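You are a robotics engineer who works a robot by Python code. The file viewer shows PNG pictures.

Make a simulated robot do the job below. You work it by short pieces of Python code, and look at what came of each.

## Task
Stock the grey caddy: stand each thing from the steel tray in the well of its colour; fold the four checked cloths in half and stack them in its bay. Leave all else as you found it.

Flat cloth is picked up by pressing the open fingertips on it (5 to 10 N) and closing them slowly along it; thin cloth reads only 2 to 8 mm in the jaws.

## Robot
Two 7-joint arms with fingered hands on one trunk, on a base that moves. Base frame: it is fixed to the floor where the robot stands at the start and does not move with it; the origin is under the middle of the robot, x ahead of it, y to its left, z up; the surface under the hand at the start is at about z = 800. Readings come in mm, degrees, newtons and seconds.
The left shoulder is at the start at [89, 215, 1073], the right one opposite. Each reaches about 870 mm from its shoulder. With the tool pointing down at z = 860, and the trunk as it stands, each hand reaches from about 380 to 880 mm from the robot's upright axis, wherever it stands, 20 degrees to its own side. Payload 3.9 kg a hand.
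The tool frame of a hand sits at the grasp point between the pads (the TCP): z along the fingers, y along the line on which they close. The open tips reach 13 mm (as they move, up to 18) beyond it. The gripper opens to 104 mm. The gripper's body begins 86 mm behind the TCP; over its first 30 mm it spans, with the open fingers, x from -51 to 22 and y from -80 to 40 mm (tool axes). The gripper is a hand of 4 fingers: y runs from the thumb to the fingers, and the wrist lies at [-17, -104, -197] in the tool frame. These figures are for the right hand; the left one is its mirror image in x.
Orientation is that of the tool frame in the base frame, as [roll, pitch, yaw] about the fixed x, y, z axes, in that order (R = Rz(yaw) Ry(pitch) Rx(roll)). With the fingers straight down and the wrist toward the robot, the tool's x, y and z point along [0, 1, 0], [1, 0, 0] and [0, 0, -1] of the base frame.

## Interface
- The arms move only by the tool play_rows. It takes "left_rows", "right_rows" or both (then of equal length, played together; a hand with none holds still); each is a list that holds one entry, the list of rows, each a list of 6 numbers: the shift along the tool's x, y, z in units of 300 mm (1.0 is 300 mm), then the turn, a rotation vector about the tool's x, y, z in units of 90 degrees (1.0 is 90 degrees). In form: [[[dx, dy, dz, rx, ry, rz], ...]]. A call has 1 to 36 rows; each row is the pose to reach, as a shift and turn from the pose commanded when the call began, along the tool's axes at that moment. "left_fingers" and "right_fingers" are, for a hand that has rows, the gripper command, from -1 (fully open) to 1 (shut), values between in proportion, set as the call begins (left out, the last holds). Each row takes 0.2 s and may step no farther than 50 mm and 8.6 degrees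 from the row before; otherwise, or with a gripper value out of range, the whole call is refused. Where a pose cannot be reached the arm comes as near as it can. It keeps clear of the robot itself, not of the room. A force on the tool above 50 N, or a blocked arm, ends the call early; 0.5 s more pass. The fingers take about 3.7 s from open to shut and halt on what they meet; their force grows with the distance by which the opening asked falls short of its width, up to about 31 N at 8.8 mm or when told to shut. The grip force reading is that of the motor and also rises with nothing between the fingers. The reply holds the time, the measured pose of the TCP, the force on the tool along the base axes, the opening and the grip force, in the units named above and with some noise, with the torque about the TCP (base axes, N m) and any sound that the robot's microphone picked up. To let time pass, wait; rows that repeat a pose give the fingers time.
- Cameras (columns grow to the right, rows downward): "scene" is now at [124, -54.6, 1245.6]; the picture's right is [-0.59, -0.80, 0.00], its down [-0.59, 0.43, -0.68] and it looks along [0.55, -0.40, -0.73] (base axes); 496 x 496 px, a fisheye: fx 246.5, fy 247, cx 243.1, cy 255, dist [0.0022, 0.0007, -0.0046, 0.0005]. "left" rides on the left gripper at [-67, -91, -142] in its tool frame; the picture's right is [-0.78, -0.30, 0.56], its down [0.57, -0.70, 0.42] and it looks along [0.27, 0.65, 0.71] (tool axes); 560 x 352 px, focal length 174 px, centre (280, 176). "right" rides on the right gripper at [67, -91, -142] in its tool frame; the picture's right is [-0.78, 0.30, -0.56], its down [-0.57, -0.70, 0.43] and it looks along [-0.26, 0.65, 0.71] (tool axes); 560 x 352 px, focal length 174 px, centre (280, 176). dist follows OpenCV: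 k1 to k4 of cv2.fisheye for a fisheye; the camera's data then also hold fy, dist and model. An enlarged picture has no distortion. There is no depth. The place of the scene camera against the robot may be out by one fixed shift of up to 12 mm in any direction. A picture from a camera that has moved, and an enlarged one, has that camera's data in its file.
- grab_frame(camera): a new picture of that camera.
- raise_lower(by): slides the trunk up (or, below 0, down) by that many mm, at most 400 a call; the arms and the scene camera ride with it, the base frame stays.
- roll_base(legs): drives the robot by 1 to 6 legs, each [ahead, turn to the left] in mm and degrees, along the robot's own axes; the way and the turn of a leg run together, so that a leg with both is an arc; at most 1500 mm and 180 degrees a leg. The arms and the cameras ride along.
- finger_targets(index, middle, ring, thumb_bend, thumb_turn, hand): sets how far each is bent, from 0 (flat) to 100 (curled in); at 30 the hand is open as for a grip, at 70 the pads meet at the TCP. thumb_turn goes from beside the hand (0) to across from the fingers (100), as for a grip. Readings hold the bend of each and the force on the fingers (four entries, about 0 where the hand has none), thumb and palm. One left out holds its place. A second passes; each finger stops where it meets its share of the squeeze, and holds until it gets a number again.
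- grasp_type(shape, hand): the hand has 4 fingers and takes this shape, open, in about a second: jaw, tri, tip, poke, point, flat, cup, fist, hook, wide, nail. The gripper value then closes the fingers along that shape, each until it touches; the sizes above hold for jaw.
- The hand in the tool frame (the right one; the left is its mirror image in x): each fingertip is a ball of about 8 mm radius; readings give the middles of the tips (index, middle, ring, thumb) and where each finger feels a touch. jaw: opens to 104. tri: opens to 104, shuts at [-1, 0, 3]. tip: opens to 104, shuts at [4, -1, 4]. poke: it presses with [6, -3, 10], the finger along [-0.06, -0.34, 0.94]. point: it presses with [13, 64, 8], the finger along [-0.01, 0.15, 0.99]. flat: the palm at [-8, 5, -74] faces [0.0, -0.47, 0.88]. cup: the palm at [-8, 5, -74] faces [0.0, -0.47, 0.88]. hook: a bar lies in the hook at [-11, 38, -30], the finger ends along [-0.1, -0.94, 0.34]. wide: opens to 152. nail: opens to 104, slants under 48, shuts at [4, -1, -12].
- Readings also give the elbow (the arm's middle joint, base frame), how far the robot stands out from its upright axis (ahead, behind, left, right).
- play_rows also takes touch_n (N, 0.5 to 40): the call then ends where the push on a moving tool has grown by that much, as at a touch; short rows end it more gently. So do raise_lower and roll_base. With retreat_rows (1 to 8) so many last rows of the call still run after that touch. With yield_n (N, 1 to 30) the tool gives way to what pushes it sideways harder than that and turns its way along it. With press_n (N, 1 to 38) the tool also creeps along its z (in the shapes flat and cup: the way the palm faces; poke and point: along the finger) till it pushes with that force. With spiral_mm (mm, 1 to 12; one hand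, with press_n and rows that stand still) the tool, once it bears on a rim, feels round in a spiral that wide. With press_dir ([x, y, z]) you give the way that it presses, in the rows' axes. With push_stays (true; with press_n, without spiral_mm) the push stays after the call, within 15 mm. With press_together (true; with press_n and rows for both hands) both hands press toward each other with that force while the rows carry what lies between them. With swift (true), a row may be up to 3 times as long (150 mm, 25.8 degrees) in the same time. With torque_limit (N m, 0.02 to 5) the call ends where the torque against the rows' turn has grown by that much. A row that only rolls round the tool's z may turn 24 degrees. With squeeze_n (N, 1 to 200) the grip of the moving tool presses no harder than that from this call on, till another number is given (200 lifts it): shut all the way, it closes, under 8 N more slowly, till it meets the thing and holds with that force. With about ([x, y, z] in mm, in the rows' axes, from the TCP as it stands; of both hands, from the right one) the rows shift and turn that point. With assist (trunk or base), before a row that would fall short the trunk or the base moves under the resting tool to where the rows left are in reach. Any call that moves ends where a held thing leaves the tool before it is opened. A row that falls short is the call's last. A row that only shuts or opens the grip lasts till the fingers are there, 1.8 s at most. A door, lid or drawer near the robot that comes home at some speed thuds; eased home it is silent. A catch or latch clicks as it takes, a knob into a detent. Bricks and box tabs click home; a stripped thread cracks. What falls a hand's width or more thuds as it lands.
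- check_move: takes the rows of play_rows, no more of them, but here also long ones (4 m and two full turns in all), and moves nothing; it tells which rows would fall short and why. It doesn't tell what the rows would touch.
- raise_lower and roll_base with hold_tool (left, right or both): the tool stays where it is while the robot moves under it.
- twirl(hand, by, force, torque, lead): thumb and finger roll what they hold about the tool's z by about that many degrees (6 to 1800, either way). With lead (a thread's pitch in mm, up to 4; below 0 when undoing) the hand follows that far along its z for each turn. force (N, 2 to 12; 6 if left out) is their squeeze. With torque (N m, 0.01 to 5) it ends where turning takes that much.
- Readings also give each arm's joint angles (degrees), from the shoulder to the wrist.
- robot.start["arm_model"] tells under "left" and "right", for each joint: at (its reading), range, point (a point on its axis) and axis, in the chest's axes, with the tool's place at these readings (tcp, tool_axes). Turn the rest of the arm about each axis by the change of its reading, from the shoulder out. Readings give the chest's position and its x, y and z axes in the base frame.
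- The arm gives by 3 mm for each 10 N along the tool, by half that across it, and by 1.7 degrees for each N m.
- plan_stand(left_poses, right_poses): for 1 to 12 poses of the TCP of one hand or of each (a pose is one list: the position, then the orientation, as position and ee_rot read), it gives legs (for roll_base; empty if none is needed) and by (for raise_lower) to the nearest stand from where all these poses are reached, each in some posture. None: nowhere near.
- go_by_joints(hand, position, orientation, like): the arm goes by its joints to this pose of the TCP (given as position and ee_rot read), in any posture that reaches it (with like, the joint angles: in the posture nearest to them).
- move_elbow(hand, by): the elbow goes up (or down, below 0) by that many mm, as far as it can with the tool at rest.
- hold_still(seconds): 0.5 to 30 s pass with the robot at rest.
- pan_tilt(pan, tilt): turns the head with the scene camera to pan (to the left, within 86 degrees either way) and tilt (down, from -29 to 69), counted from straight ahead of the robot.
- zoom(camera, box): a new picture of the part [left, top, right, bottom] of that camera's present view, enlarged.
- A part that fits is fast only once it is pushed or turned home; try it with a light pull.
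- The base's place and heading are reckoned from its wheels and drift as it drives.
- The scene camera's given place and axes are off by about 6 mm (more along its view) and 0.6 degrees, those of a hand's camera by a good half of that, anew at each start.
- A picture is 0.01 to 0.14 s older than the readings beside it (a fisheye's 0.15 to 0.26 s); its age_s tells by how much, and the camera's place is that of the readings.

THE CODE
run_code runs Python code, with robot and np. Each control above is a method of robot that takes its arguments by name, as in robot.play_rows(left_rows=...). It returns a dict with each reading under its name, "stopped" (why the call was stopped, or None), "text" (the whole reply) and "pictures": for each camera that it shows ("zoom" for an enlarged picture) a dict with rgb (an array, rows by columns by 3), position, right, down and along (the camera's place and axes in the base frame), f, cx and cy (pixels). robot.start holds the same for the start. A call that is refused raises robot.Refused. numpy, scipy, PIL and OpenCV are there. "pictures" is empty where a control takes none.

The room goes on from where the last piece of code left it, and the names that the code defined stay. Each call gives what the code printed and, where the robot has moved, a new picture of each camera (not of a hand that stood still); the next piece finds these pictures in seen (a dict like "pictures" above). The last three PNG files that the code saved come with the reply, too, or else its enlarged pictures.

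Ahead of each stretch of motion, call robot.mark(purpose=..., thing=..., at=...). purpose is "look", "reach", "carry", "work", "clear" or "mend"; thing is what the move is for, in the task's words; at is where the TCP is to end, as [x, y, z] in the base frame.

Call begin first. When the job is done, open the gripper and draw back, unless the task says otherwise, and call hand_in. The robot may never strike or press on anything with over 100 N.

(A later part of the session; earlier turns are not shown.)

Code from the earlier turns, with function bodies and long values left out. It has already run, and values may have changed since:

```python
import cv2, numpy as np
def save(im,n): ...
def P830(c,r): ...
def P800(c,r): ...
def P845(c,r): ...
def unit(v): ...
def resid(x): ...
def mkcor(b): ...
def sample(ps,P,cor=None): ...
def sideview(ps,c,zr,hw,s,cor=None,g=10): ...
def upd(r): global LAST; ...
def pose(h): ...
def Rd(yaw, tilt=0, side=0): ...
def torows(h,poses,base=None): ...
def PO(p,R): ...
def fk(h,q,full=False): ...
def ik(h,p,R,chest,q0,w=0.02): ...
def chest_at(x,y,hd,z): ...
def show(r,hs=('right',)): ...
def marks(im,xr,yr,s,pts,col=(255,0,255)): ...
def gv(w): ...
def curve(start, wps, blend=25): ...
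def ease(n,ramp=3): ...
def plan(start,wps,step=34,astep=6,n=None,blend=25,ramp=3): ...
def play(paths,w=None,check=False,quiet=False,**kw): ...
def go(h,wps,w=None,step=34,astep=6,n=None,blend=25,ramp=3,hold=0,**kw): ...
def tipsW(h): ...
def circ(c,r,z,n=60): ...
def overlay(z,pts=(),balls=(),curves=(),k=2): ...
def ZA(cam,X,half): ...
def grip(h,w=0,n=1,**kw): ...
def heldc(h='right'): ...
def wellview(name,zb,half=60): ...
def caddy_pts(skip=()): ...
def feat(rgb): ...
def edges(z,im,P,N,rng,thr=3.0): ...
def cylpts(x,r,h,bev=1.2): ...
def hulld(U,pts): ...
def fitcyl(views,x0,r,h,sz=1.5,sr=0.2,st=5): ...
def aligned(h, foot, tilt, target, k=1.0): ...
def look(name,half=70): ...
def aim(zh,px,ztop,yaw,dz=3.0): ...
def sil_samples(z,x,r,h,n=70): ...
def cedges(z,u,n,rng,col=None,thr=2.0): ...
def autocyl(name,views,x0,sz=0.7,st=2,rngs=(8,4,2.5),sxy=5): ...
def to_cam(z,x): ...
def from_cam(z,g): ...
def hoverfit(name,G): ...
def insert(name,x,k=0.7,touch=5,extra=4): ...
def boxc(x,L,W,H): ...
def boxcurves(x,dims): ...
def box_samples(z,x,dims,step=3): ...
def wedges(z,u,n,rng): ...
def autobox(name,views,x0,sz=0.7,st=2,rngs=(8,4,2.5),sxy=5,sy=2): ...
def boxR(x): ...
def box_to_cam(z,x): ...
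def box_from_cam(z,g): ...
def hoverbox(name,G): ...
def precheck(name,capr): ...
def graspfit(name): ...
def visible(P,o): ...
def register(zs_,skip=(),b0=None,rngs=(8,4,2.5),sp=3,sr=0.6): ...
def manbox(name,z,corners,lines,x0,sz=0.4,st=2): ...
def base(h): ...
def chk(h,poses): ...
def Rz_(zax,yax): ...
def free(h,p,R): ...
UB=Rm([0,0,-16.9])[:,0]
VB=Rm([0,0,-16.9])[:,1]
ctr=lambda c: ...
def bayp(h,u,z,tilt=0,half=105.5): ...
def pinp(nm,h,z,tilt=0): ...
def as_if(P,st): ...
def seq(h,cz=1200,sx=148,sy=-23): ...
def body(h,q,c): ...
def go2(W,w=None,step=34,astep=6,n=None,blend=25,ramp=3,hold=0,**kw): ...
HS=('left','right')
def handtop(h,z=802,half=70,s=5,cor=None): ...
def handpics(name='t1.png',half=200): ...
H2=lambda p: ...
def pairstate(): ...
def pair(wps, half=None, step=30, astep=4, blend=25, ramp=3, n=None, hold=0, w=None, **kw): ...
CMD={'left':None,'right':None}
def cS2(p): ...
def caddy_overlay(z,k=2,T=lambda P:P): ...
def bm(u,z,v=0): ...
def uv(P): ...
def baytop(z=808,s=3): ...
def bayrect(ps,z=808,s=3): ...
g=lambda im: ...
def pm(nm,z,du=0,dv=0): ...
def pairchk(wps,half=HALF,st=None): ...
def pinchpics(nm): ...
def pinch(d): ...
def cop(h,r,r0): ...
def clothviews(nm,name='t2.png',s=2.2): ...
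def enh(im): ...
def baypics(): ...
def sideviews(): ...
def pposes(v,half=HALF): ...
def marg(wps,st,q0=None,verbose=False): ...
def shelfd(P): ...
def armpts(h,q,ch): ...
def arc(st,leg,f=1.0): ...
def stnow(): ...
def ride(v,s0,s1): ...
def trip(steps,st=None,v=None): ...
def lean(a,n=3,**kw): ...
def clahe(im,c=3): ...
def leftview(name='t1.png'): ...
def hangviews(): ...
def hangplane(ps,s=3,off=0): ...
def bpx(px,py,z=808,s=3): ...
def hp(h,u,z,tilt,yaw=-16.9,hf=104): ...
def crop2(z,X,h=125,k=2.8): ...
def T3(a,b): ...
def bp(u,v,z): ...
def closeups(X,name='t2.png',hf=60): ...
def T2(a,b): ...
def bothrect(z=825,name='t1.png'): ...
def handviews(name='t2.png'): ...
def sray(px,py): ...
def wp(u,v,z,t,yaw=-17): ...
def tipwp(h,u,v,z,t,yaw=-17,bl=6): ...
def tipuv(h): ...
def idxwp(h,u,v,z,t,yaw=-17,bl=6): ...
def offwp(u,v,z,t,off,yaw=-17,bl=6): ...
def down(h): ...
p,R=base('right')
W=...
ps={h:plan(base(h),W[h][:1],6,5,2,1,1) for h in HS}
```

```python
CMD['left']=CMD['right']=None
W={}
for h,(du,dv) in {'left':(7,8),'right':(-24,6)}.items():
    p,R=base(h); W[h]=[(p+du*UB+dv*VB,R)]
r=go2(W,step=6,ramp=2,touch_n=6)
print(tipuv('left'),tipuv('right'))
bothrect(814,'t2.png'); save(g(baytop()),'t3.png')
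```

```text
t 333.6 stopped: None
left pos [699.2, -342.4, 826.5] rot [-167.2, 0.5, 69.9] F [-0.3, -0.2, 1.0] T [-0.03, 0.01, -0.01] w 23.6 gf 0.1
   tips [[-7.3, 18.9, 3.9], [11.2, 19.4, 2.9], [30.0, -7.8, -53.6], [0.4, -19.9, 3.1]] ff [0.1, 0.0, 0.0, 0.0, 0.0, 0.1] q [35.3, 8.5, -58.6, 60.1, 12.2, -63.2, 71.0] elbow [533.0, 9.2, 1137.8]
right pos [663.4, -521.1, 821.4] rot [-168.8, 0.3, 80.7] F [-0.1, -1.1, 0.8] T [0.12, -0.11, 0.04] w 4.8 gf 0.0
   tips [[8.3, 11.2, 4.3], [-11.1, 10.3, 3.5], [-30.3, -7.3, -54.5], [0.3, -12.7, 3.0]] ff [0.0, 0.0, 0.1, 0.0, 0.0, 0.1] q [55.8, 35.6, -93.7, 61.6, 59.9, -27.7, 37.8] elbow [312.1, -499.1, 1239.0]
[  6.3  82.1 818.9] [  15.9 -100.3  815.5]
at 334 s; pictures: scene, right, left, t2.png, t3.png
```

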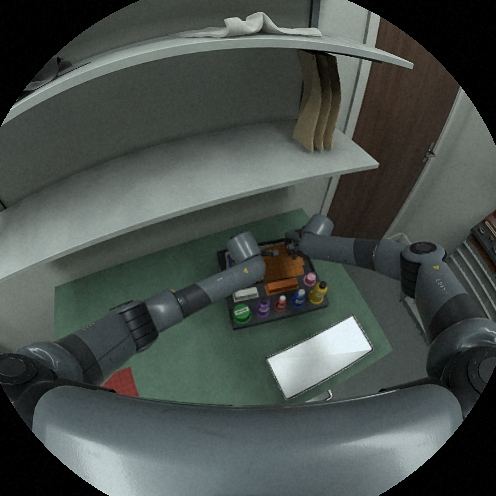

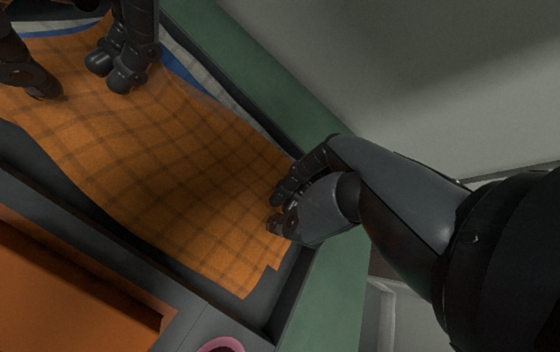

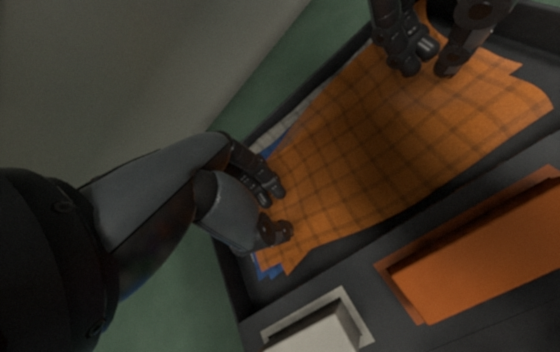

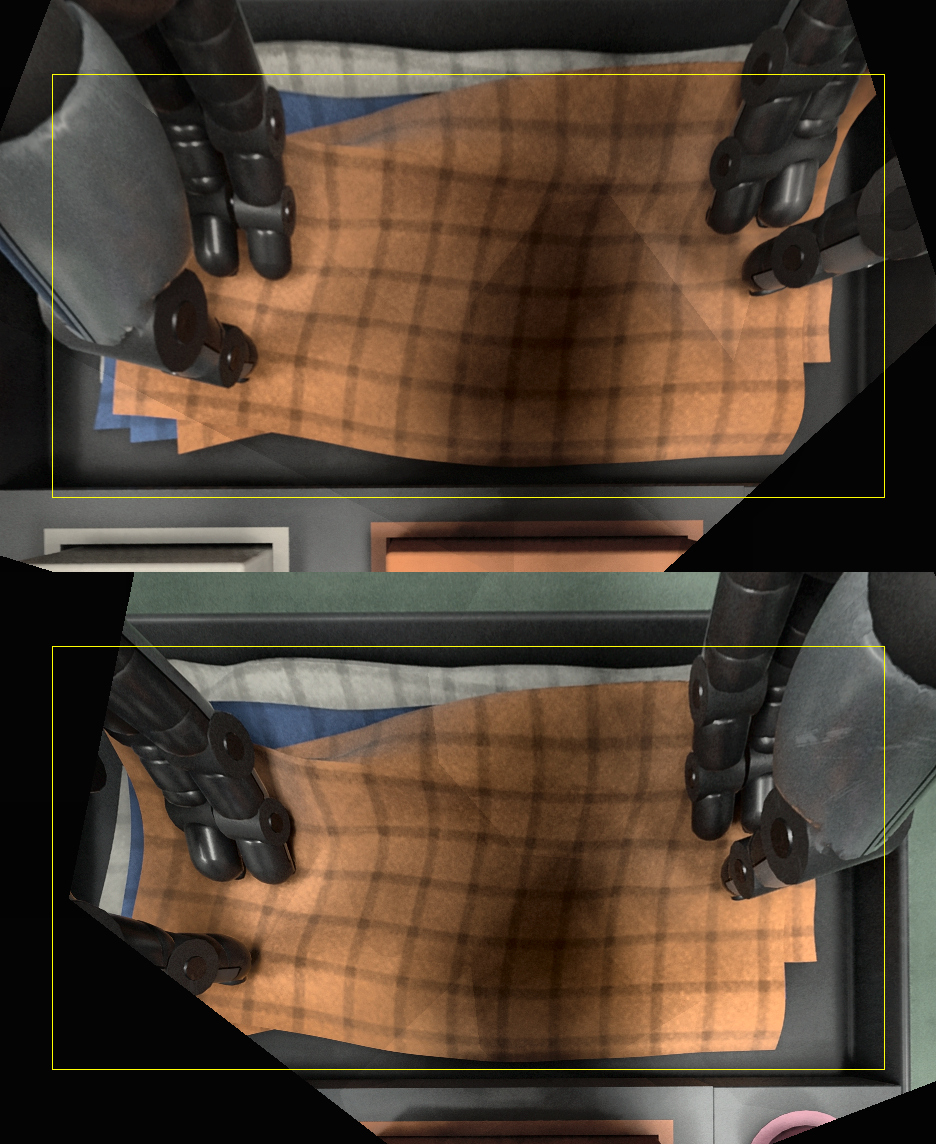

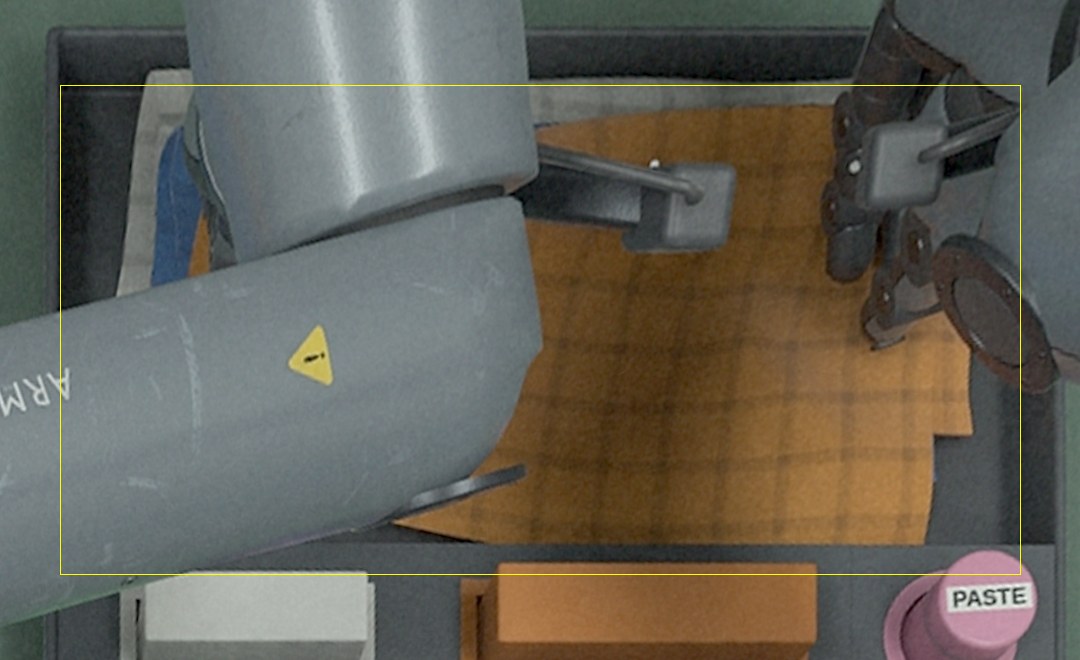

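```python
robot.mark(purpose='clear',thing='orange checked cloth',at=list(map(float,bp(20,5,890))))
W={'left':[(base('left')[0]+[0,0,30],base('left')[1],15),wp(30,118,893,-8,-20)],'right':[(base('right')[0]+[0,0,30],base('right')[1],15),wp(25,-108,893,-6,-14)]}
r=go2(W,step=18,w=20,quiet=True)
bothrect(818,'t2.png'); save(g(baytop()),'t3.png'); handviews('t1.png')
```

```text
at 336 s; pictures: scene, right, left, t2.png, t3.png, t1.png
```

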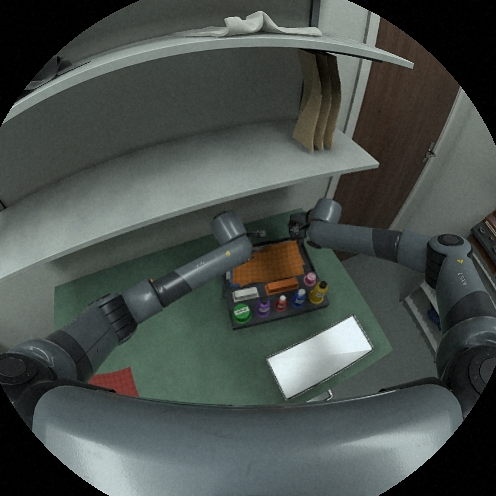

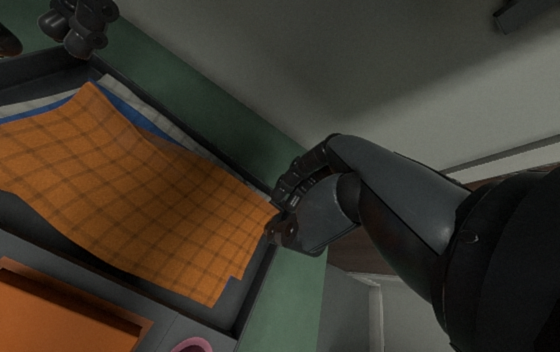

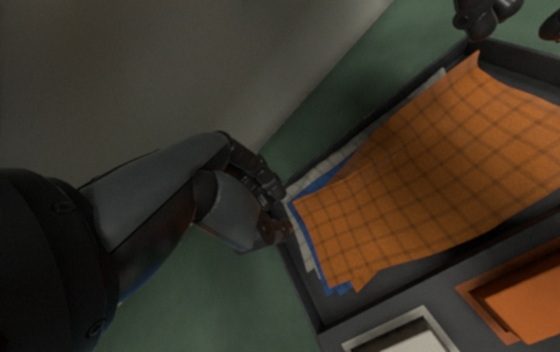

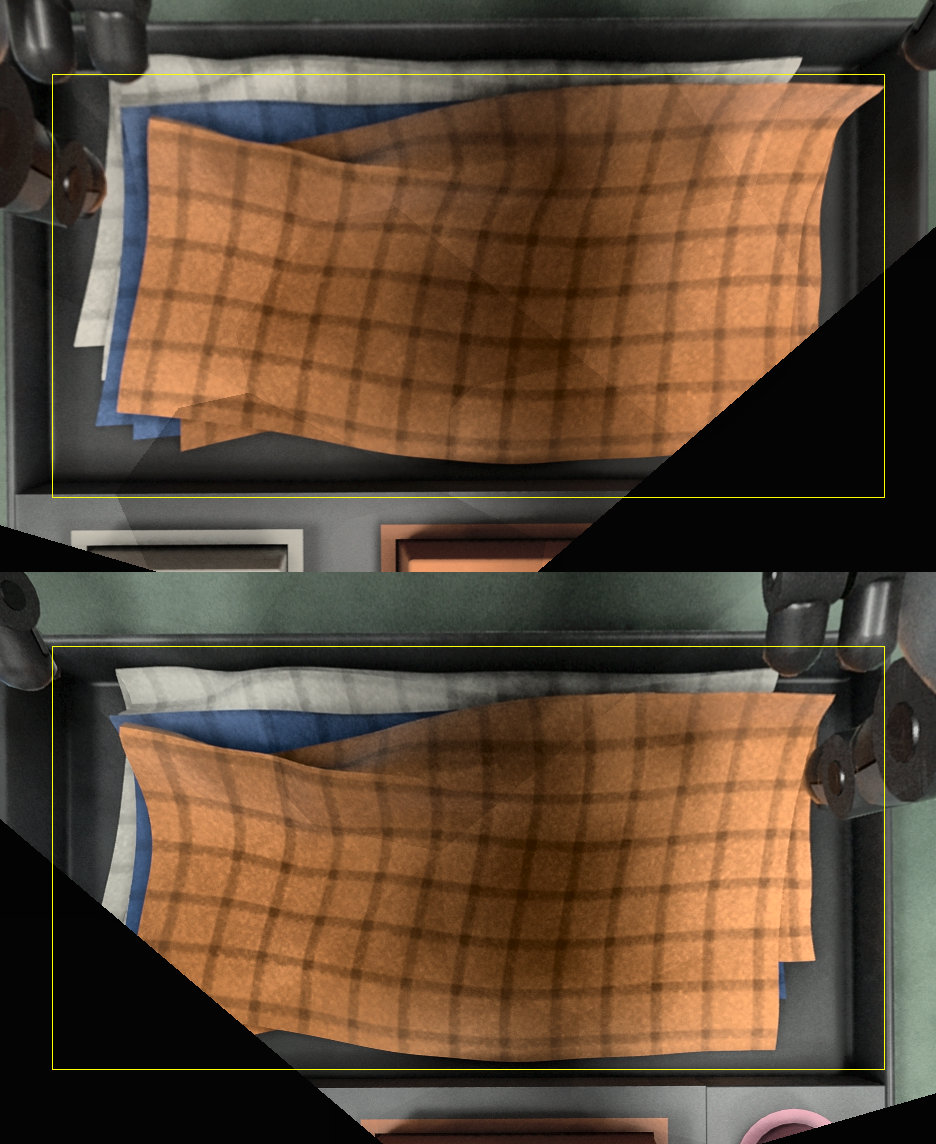

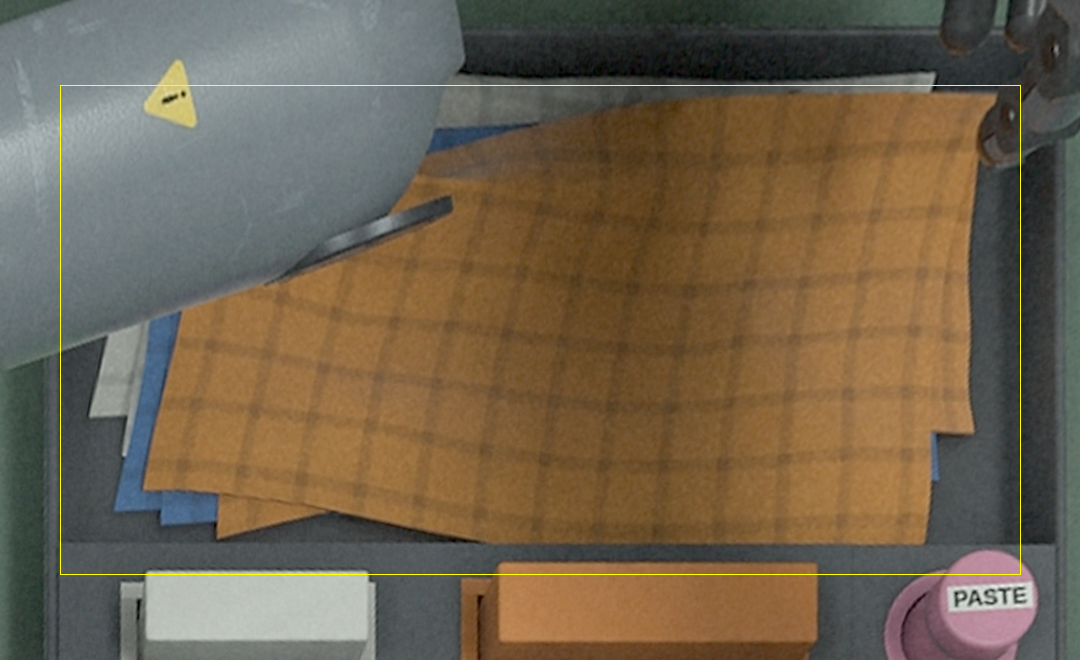

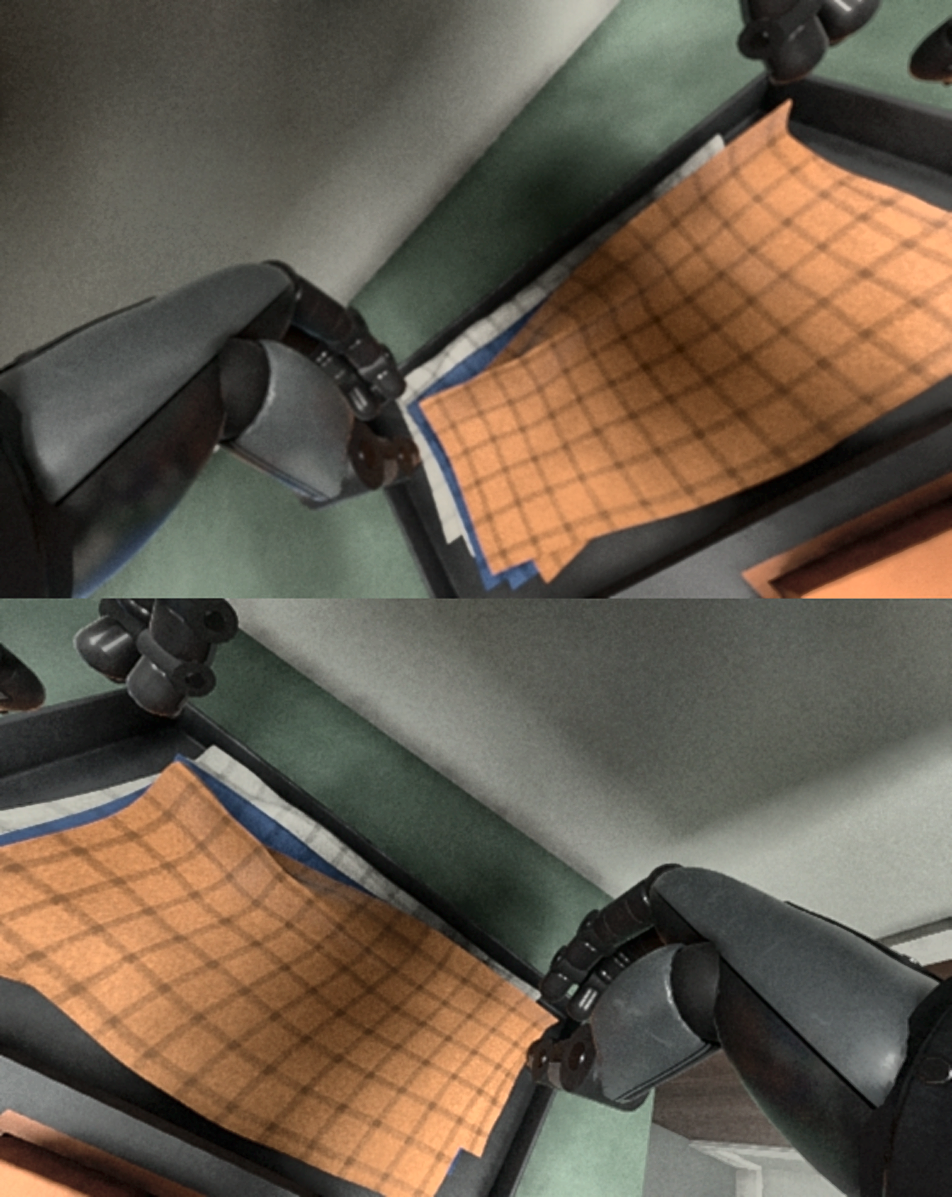

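```python
robot.mark(purpose='mend',thing='orange checked cloth',at=list(map(float,bp(-22,68,827))))
r=go('left',[tipwp('left',4,90,850,-13,yaw=-20,bl=12),tipwp('left',2,88,824,-13,yaw=-20)],step=18,astep=4,quiet=True)
ps=plan(base('left'),[tipwp('left',2,88,819.0,-13,yaw=-20)],6,4,2,1,1)
ps+=plan(ps[-1],[tipwp('left',-10,70,819.0,-13,yaw=-18)],6,4,6,1,2)
r=play({'left':ps},touch_n=5)
print(tipuv('left'))
bothrect(816,'t2.png'); save(g(baytop()),'t3.png')
```

```text
t 339.5 stopped: None
left pos [681.2, -349.5, 827.3] rot [-167.2, -0.3, 71.8] F [0.7, 0.1, 0.3] T [0.0, 0.04, -0.01] w 20.8 gf 0.1
   tips [[-8.2, 18.0, 3.7], [11.1, 17.9, 3.4], [30.0, -7.8, -53.6], [0.3, -19.5, 3.0]] ff [0.1, 0.0, 0.0, 0.0, 0.1, 0.0] q [34.6, 6.5, -59.0, 60.6, 9.8, -66.2, 74.2] elbow [524.1, 3.1, 1133.9]
[-10.1  70.3 819.9]
at 340 s; pictures: scene, left, t2.png, t3.png
```

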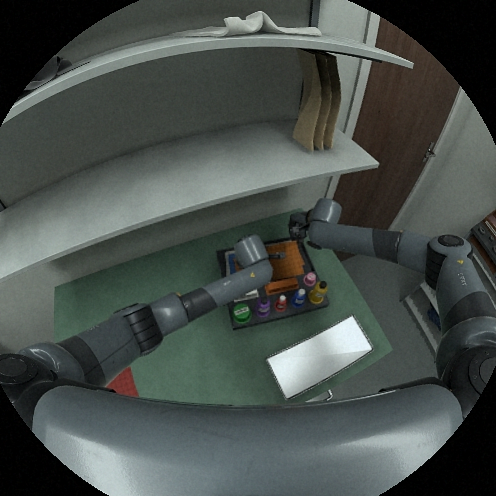

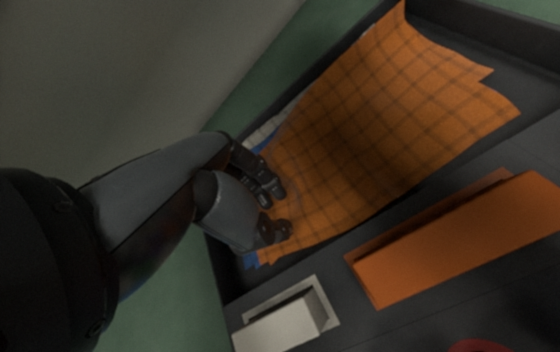

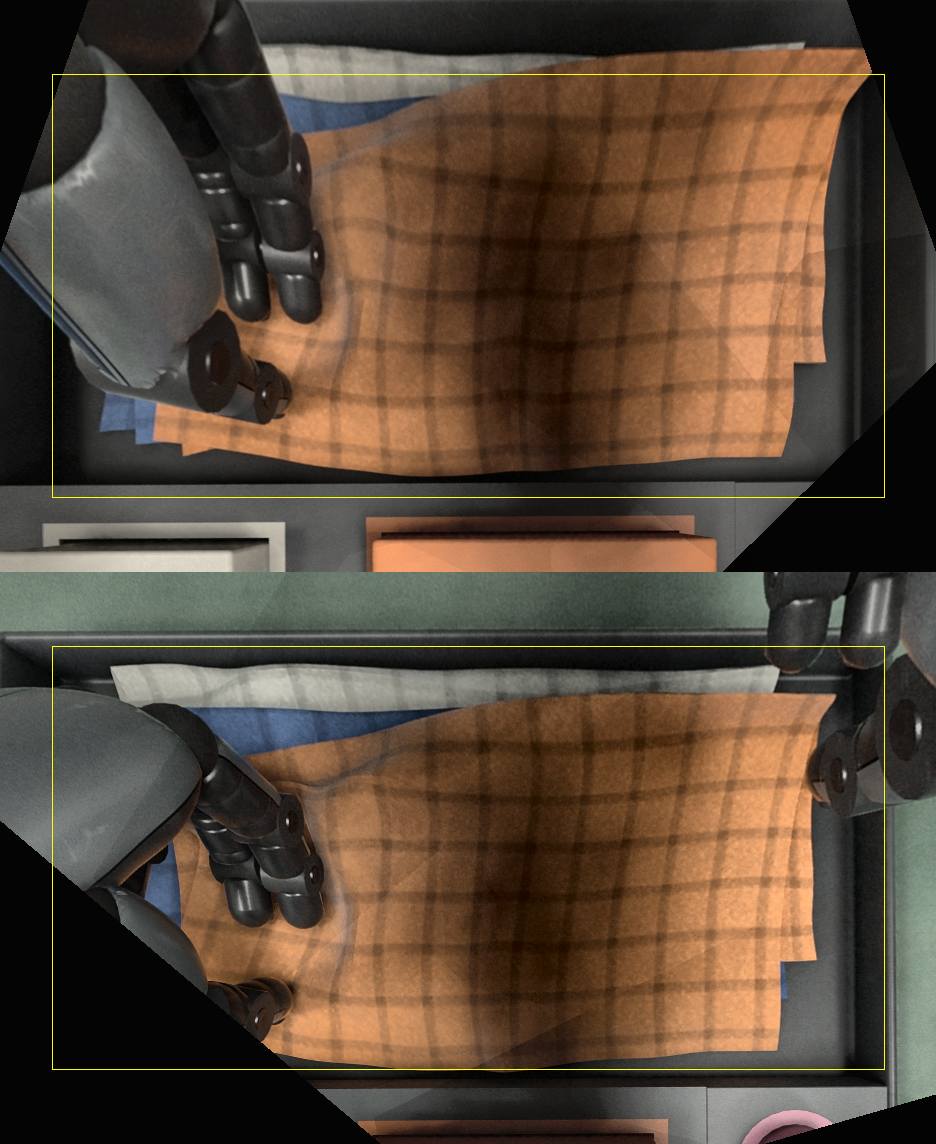

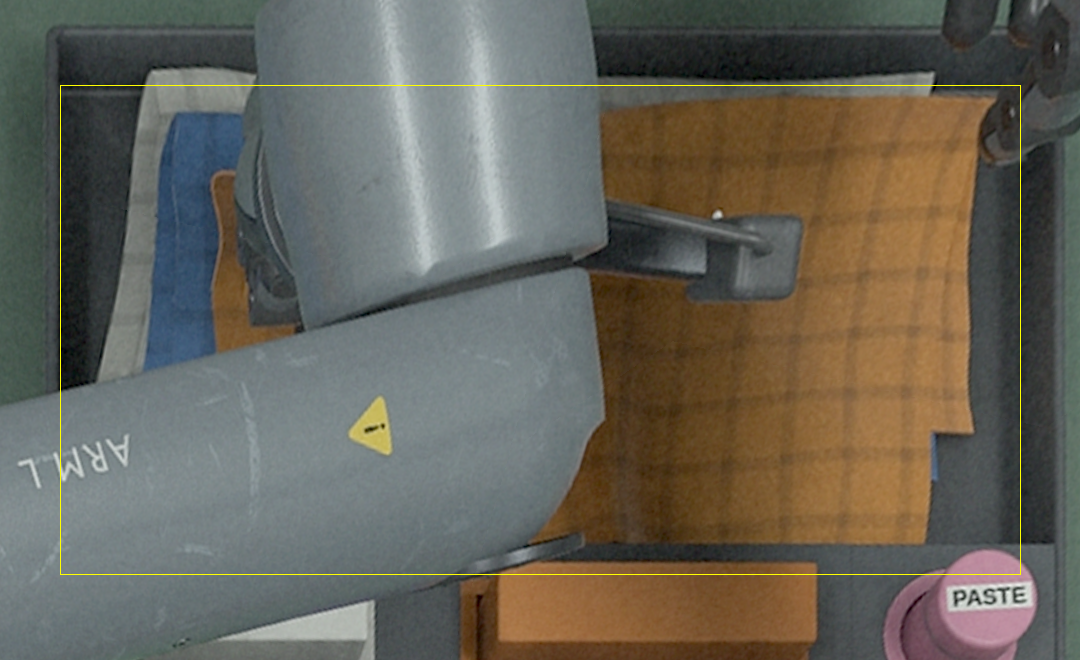

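```python
robot.mark(purpose='mend',thing='orange checked cloth',at=list(map(float,bp(4,-102,828))))
W={'left':[(base('left')[0]+[0,0,30],base('left')[1],15),wp(15,135,890,-4,-22)],'right':[wp(8,-103,872,2,-17),wp(4,-102,862,3,-17)]}
r=go2(W,step=12,w={'right':100,'left':44},n=12,quiet=True)
print([uv(t) for t in tipsW('right')],r['right_grip_width'])
r=go('right',[wp(4,-102,832,4,-17)],step=12,hold=1,touch_n=4)
print([uv(t) for t in tipsW('right')],r['right_grip_width'])
bothrect(816,'t2.png'); save(g(baytop()),'t3.png')
```

```text
[array([ 62.3, -90.9, 861.8]), array([  62.5, -113.6,  860.3]), array([  -5.2, -132.6,  915.8]), array([ -53.7, -102.4,  856.2])] 95.6
t 344.1 stopped: None
right pos [660.7, -522.5, 831.4] rot [176.0, -0.2, 73.2] F [0.0, -0.6, -0.3] T [0.07, -0.03, 0.06] w 95.6 gf 0.0
   tips [[11.5, 57.4, 2.8], [-11.2, 57.5, 4.3], [-30.3, -7.3, -54.5], [0.0, -58.8, 2.5]] ff [0.1, 0.0, 0.0, 0.0, 0.0, 0.0] q [40.4, 41.4, -79.8, 69.6, 11.5, -24.2, 73.2] elbow [244.0, -508.0, 1200.1]
[array([ 61.2, -90.7, 832.7]), array([  61.5, -113.4,  831.1]), array([  -7.2, -132.8,  885.2]), array([ -54.7, -102.4,  824.8])] 95.6
at 344 s; pictures: scene, right, left, t2.png, t3.png
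```

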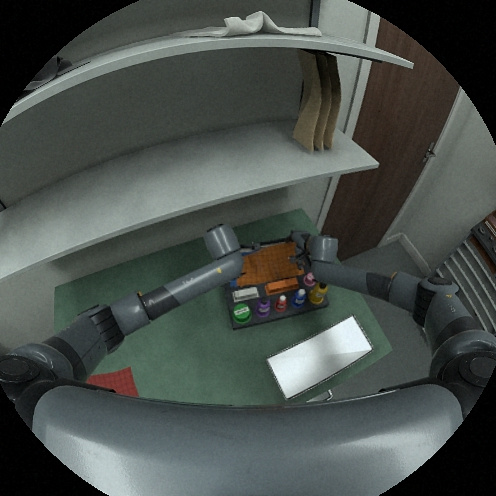

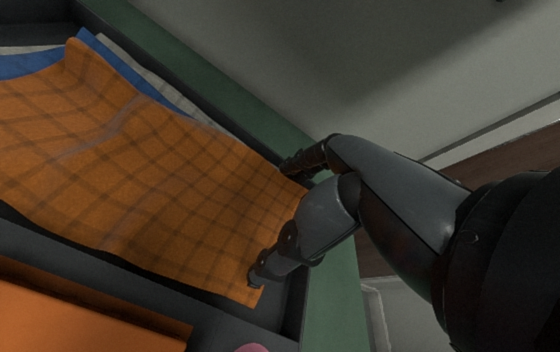

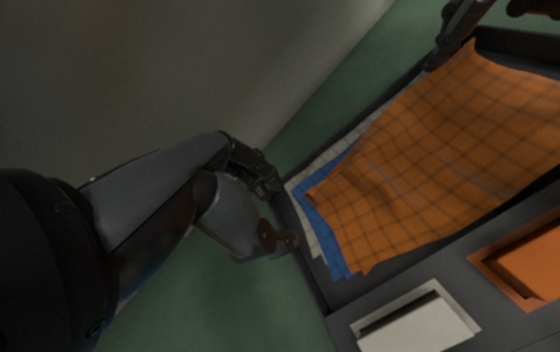

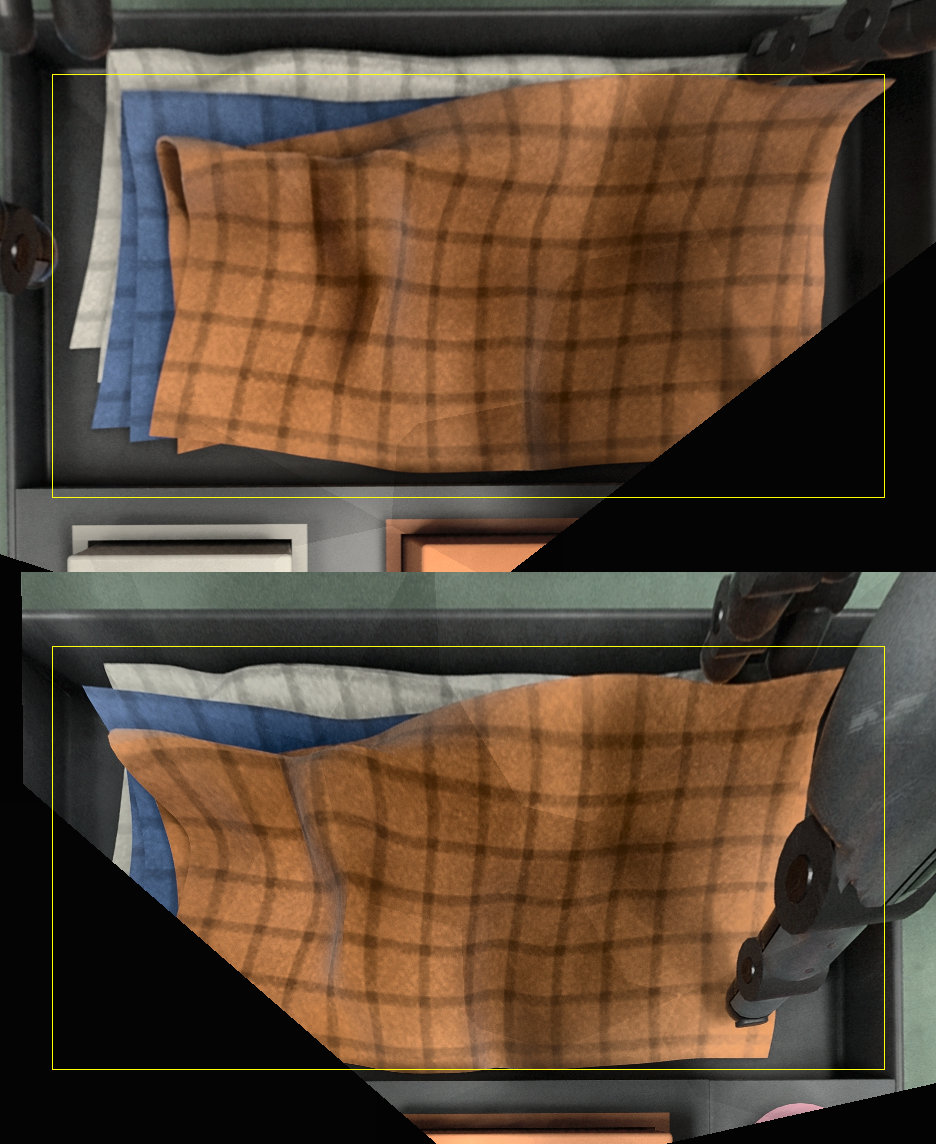

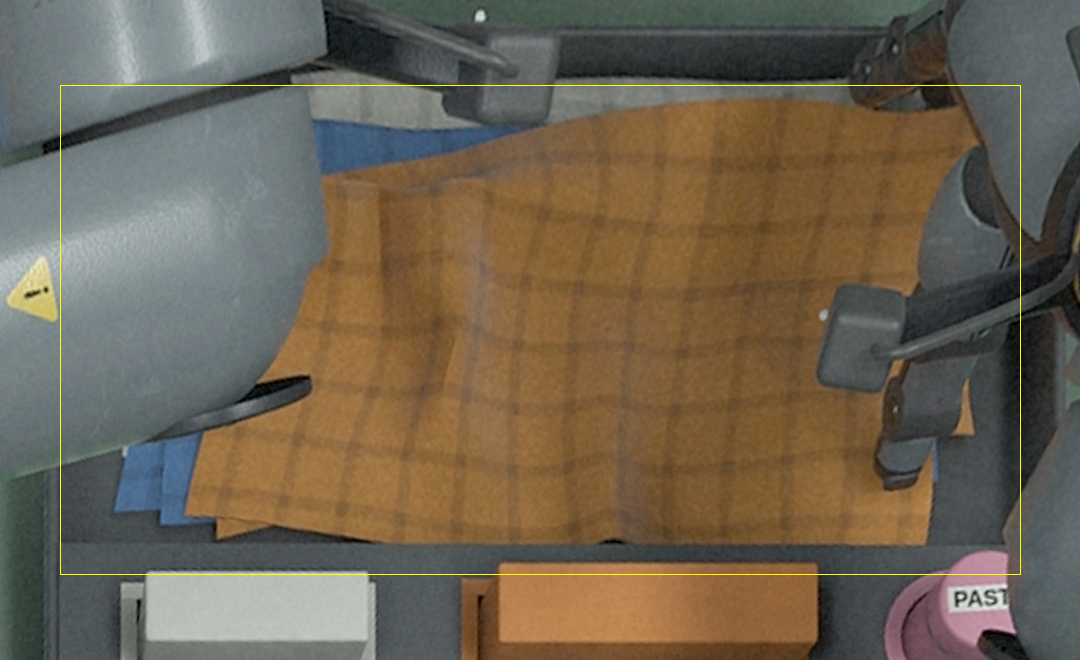

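```python
r=go('right',[wp(5,-102,860,4,-17)+(8,),wp(-16,-102,856,3,-17)+(6,),wp(-8,-102,843,3,-17)+(6,),wp(7,-102,830,3.5,-17)],w=104,step=10,quiet=True)
r=go('right',[wp(9,-102,821.5,3.5,-17)],n=3,touch_n=3)
print([uv(t) for t in tipsW('right')],r['right_grip_width'])
bothrect(816,'t2.png'); save(g(baytop()),'t3.png')
zl=ZA('left',bp(55,-105,825),70); save(clahe(cv2.resize(zl['rgb'],None,fx=1.8,fy=1.8,interpolation=cv2.INTER_CUBIC),2),'t1.png')
```

```text
t 347.8 stopped: None
right pos [666.0, -524.5, 821.2] rot [176.4, -0.2, 73.1] F [-0.3, -0.5, 0.2] T [0.05, -0.03, 0.04] w 95.2 gf 0.1
   tips [[11.9, 57.1, 3.3], [-11.4, 60.3, 4.1], [-30.3, -7.3, -54.5], [-0.5, -60.3, 0.8]] ff [0.0, 0.1, 0.0, 0.0, 0.0, 0.0] q [40.3, 38.8, -79.3, 65.4, 12.7, -22.9, 71.3] elbow [251.9, -500.1, 1193.0]
[array([ 66.7, -90.8, 821.5]), array([  69.9, -114.1,  820.9]), array([  -1.2, -133.2,  875. ]), array([ -50.7, -103.2,  816.6])] 95.2
at 351 s; pictures: scene, right, t2.png, t3.png, t1.png
```

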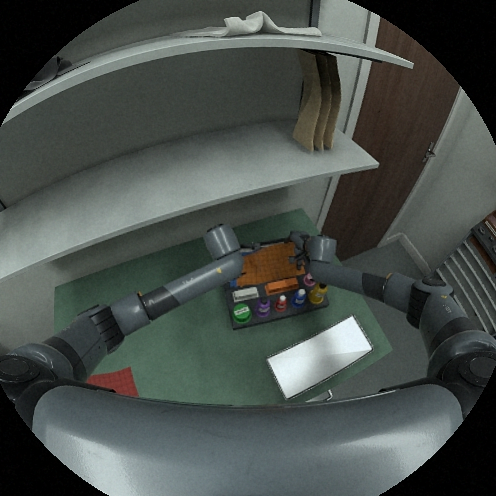

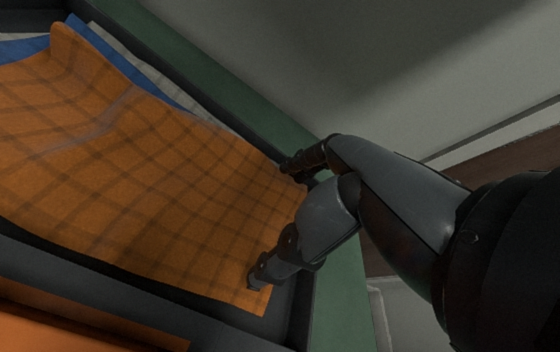

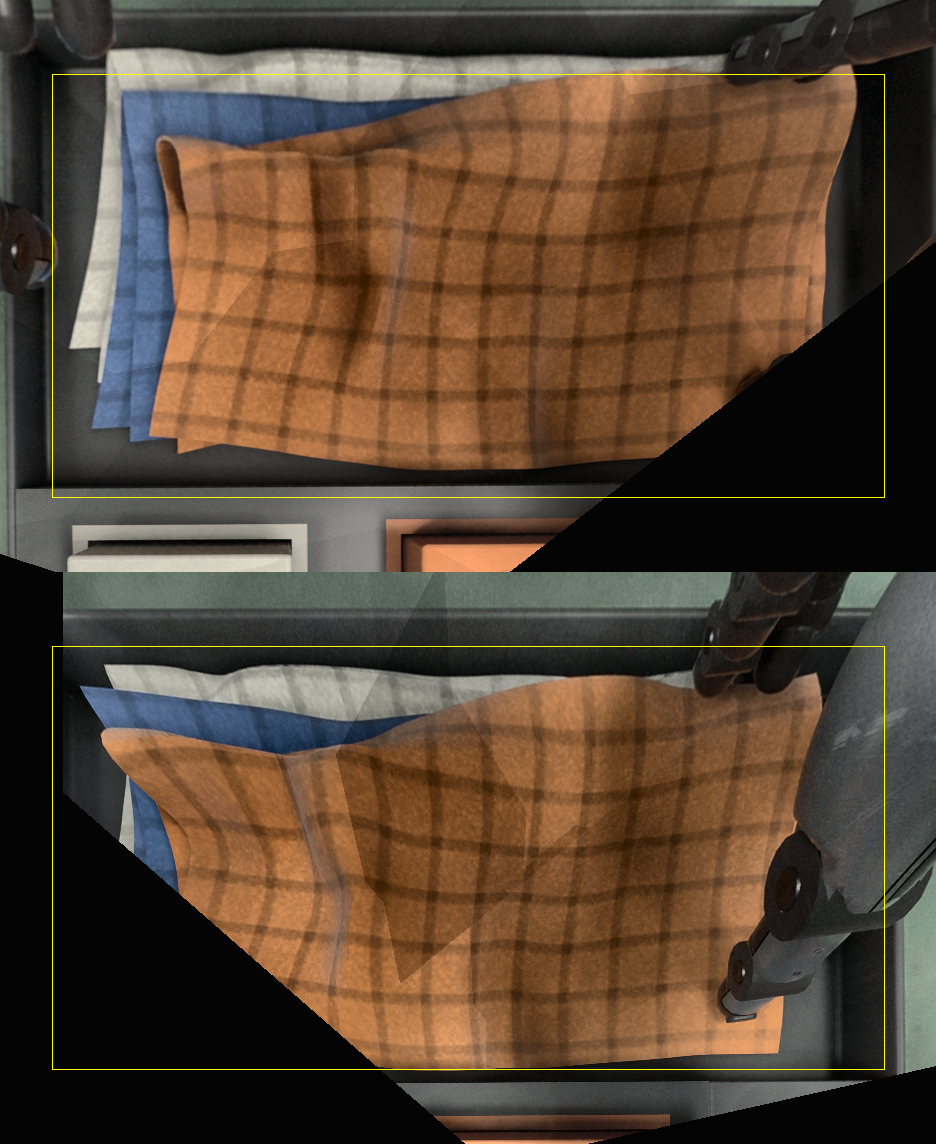

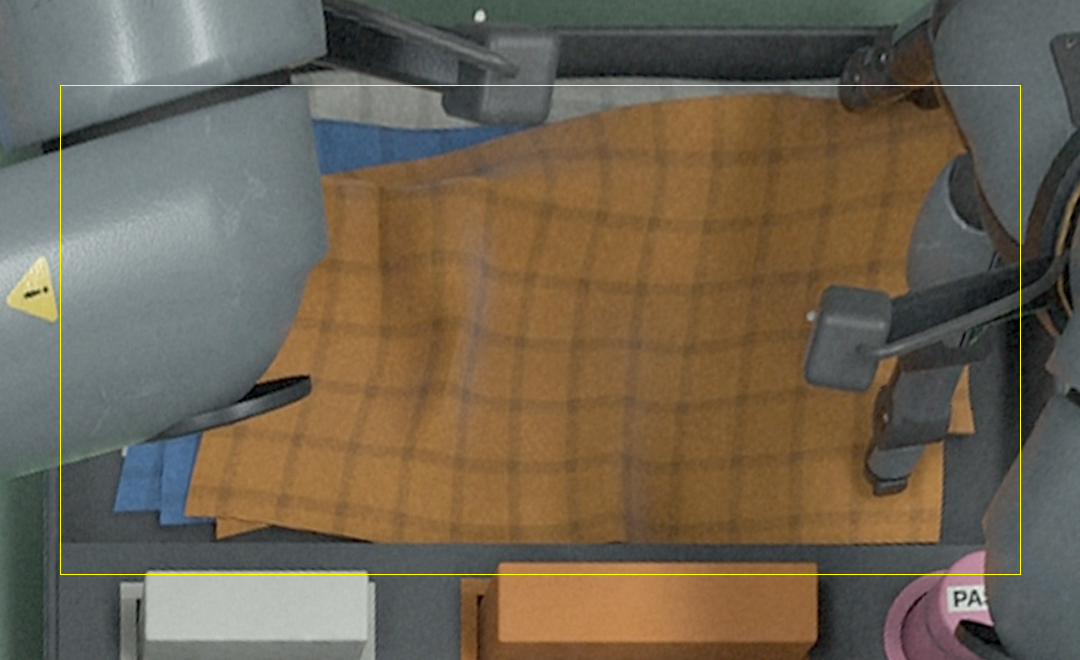

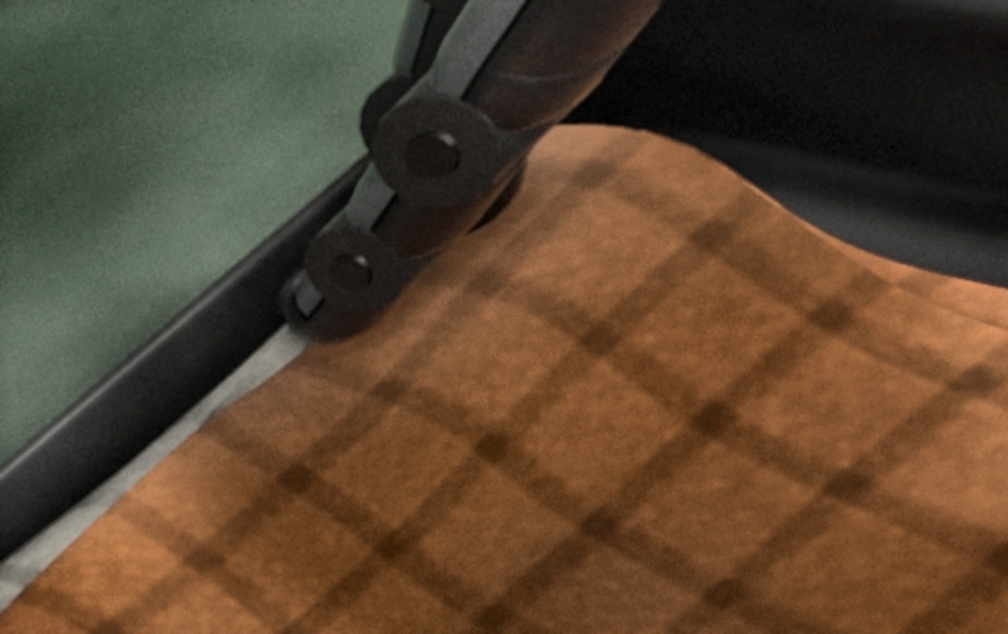

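```python
p,R=base('right')
r=play({'right':[(p+[0,0,-2.0],R)]},quiet=True); print([uv(t) for t in tipsW('right')],r['right_ft_force'])
p,R=base('right')
ps=[(p+d*UB-d*0.5*VB+[0,0,d*0.13],R) for d in (2.5,5.3,8.1,11,13.5,14)]
r=play({'right':ps},w=74)
print([uv(t) for t in tipsW('right')],r['right_grip_width'])
bothrect(816,'t2.png'); save(g(baytop()),'t3.png')
zl=ZA('left',bp(30,-105,825),90); save(clahe(cv2.resize(zl['rgb'],None,fx=1.8,fy=1.8,interpolation=cv2.INTER_CUBIC),2),'t1.png')
```

```text
[array([ 66.8, -91. , 819.7]), array([  70.1, -114.3,  819.1]), array([  -1.2, -133.4,  873.1]), array([ -50.5, -103.4,  814.6])] [0.2, -0.5, 0.2]
t 354.8 stopped: None
right pos [677.1, -535.4, 821.1] rot [176.3, -0.2, 73.1] F [0.0, -0.7, 0.2] T [0.04, -0.09, 0.03] w 31.2 gf 1.8
   tips [[9.2, 24.9, 2.8], [-11.1, 24.6, 3.2], [-30.0, -5.9, -62.1], [-0.5, -15.8, 1.6]] ff [0.0, 0.0, 0.0, 0.0, 0.0, 0.0] q [42.4, 36.9, -80.5, 61.1, 16.2, -20.8, 69.3] elbow [265.0, -494.8, 1195.0]
[array([  48.3, -100.7,  819.9]), array([  48. , -121. ,  819.5]), array([  13.4, -140.1,  882.6]), array([   7.6, -110.4,  818.5])] 31.2
at 355 s; pictures: scene, right, t2.png, t3.png, t1.png
```

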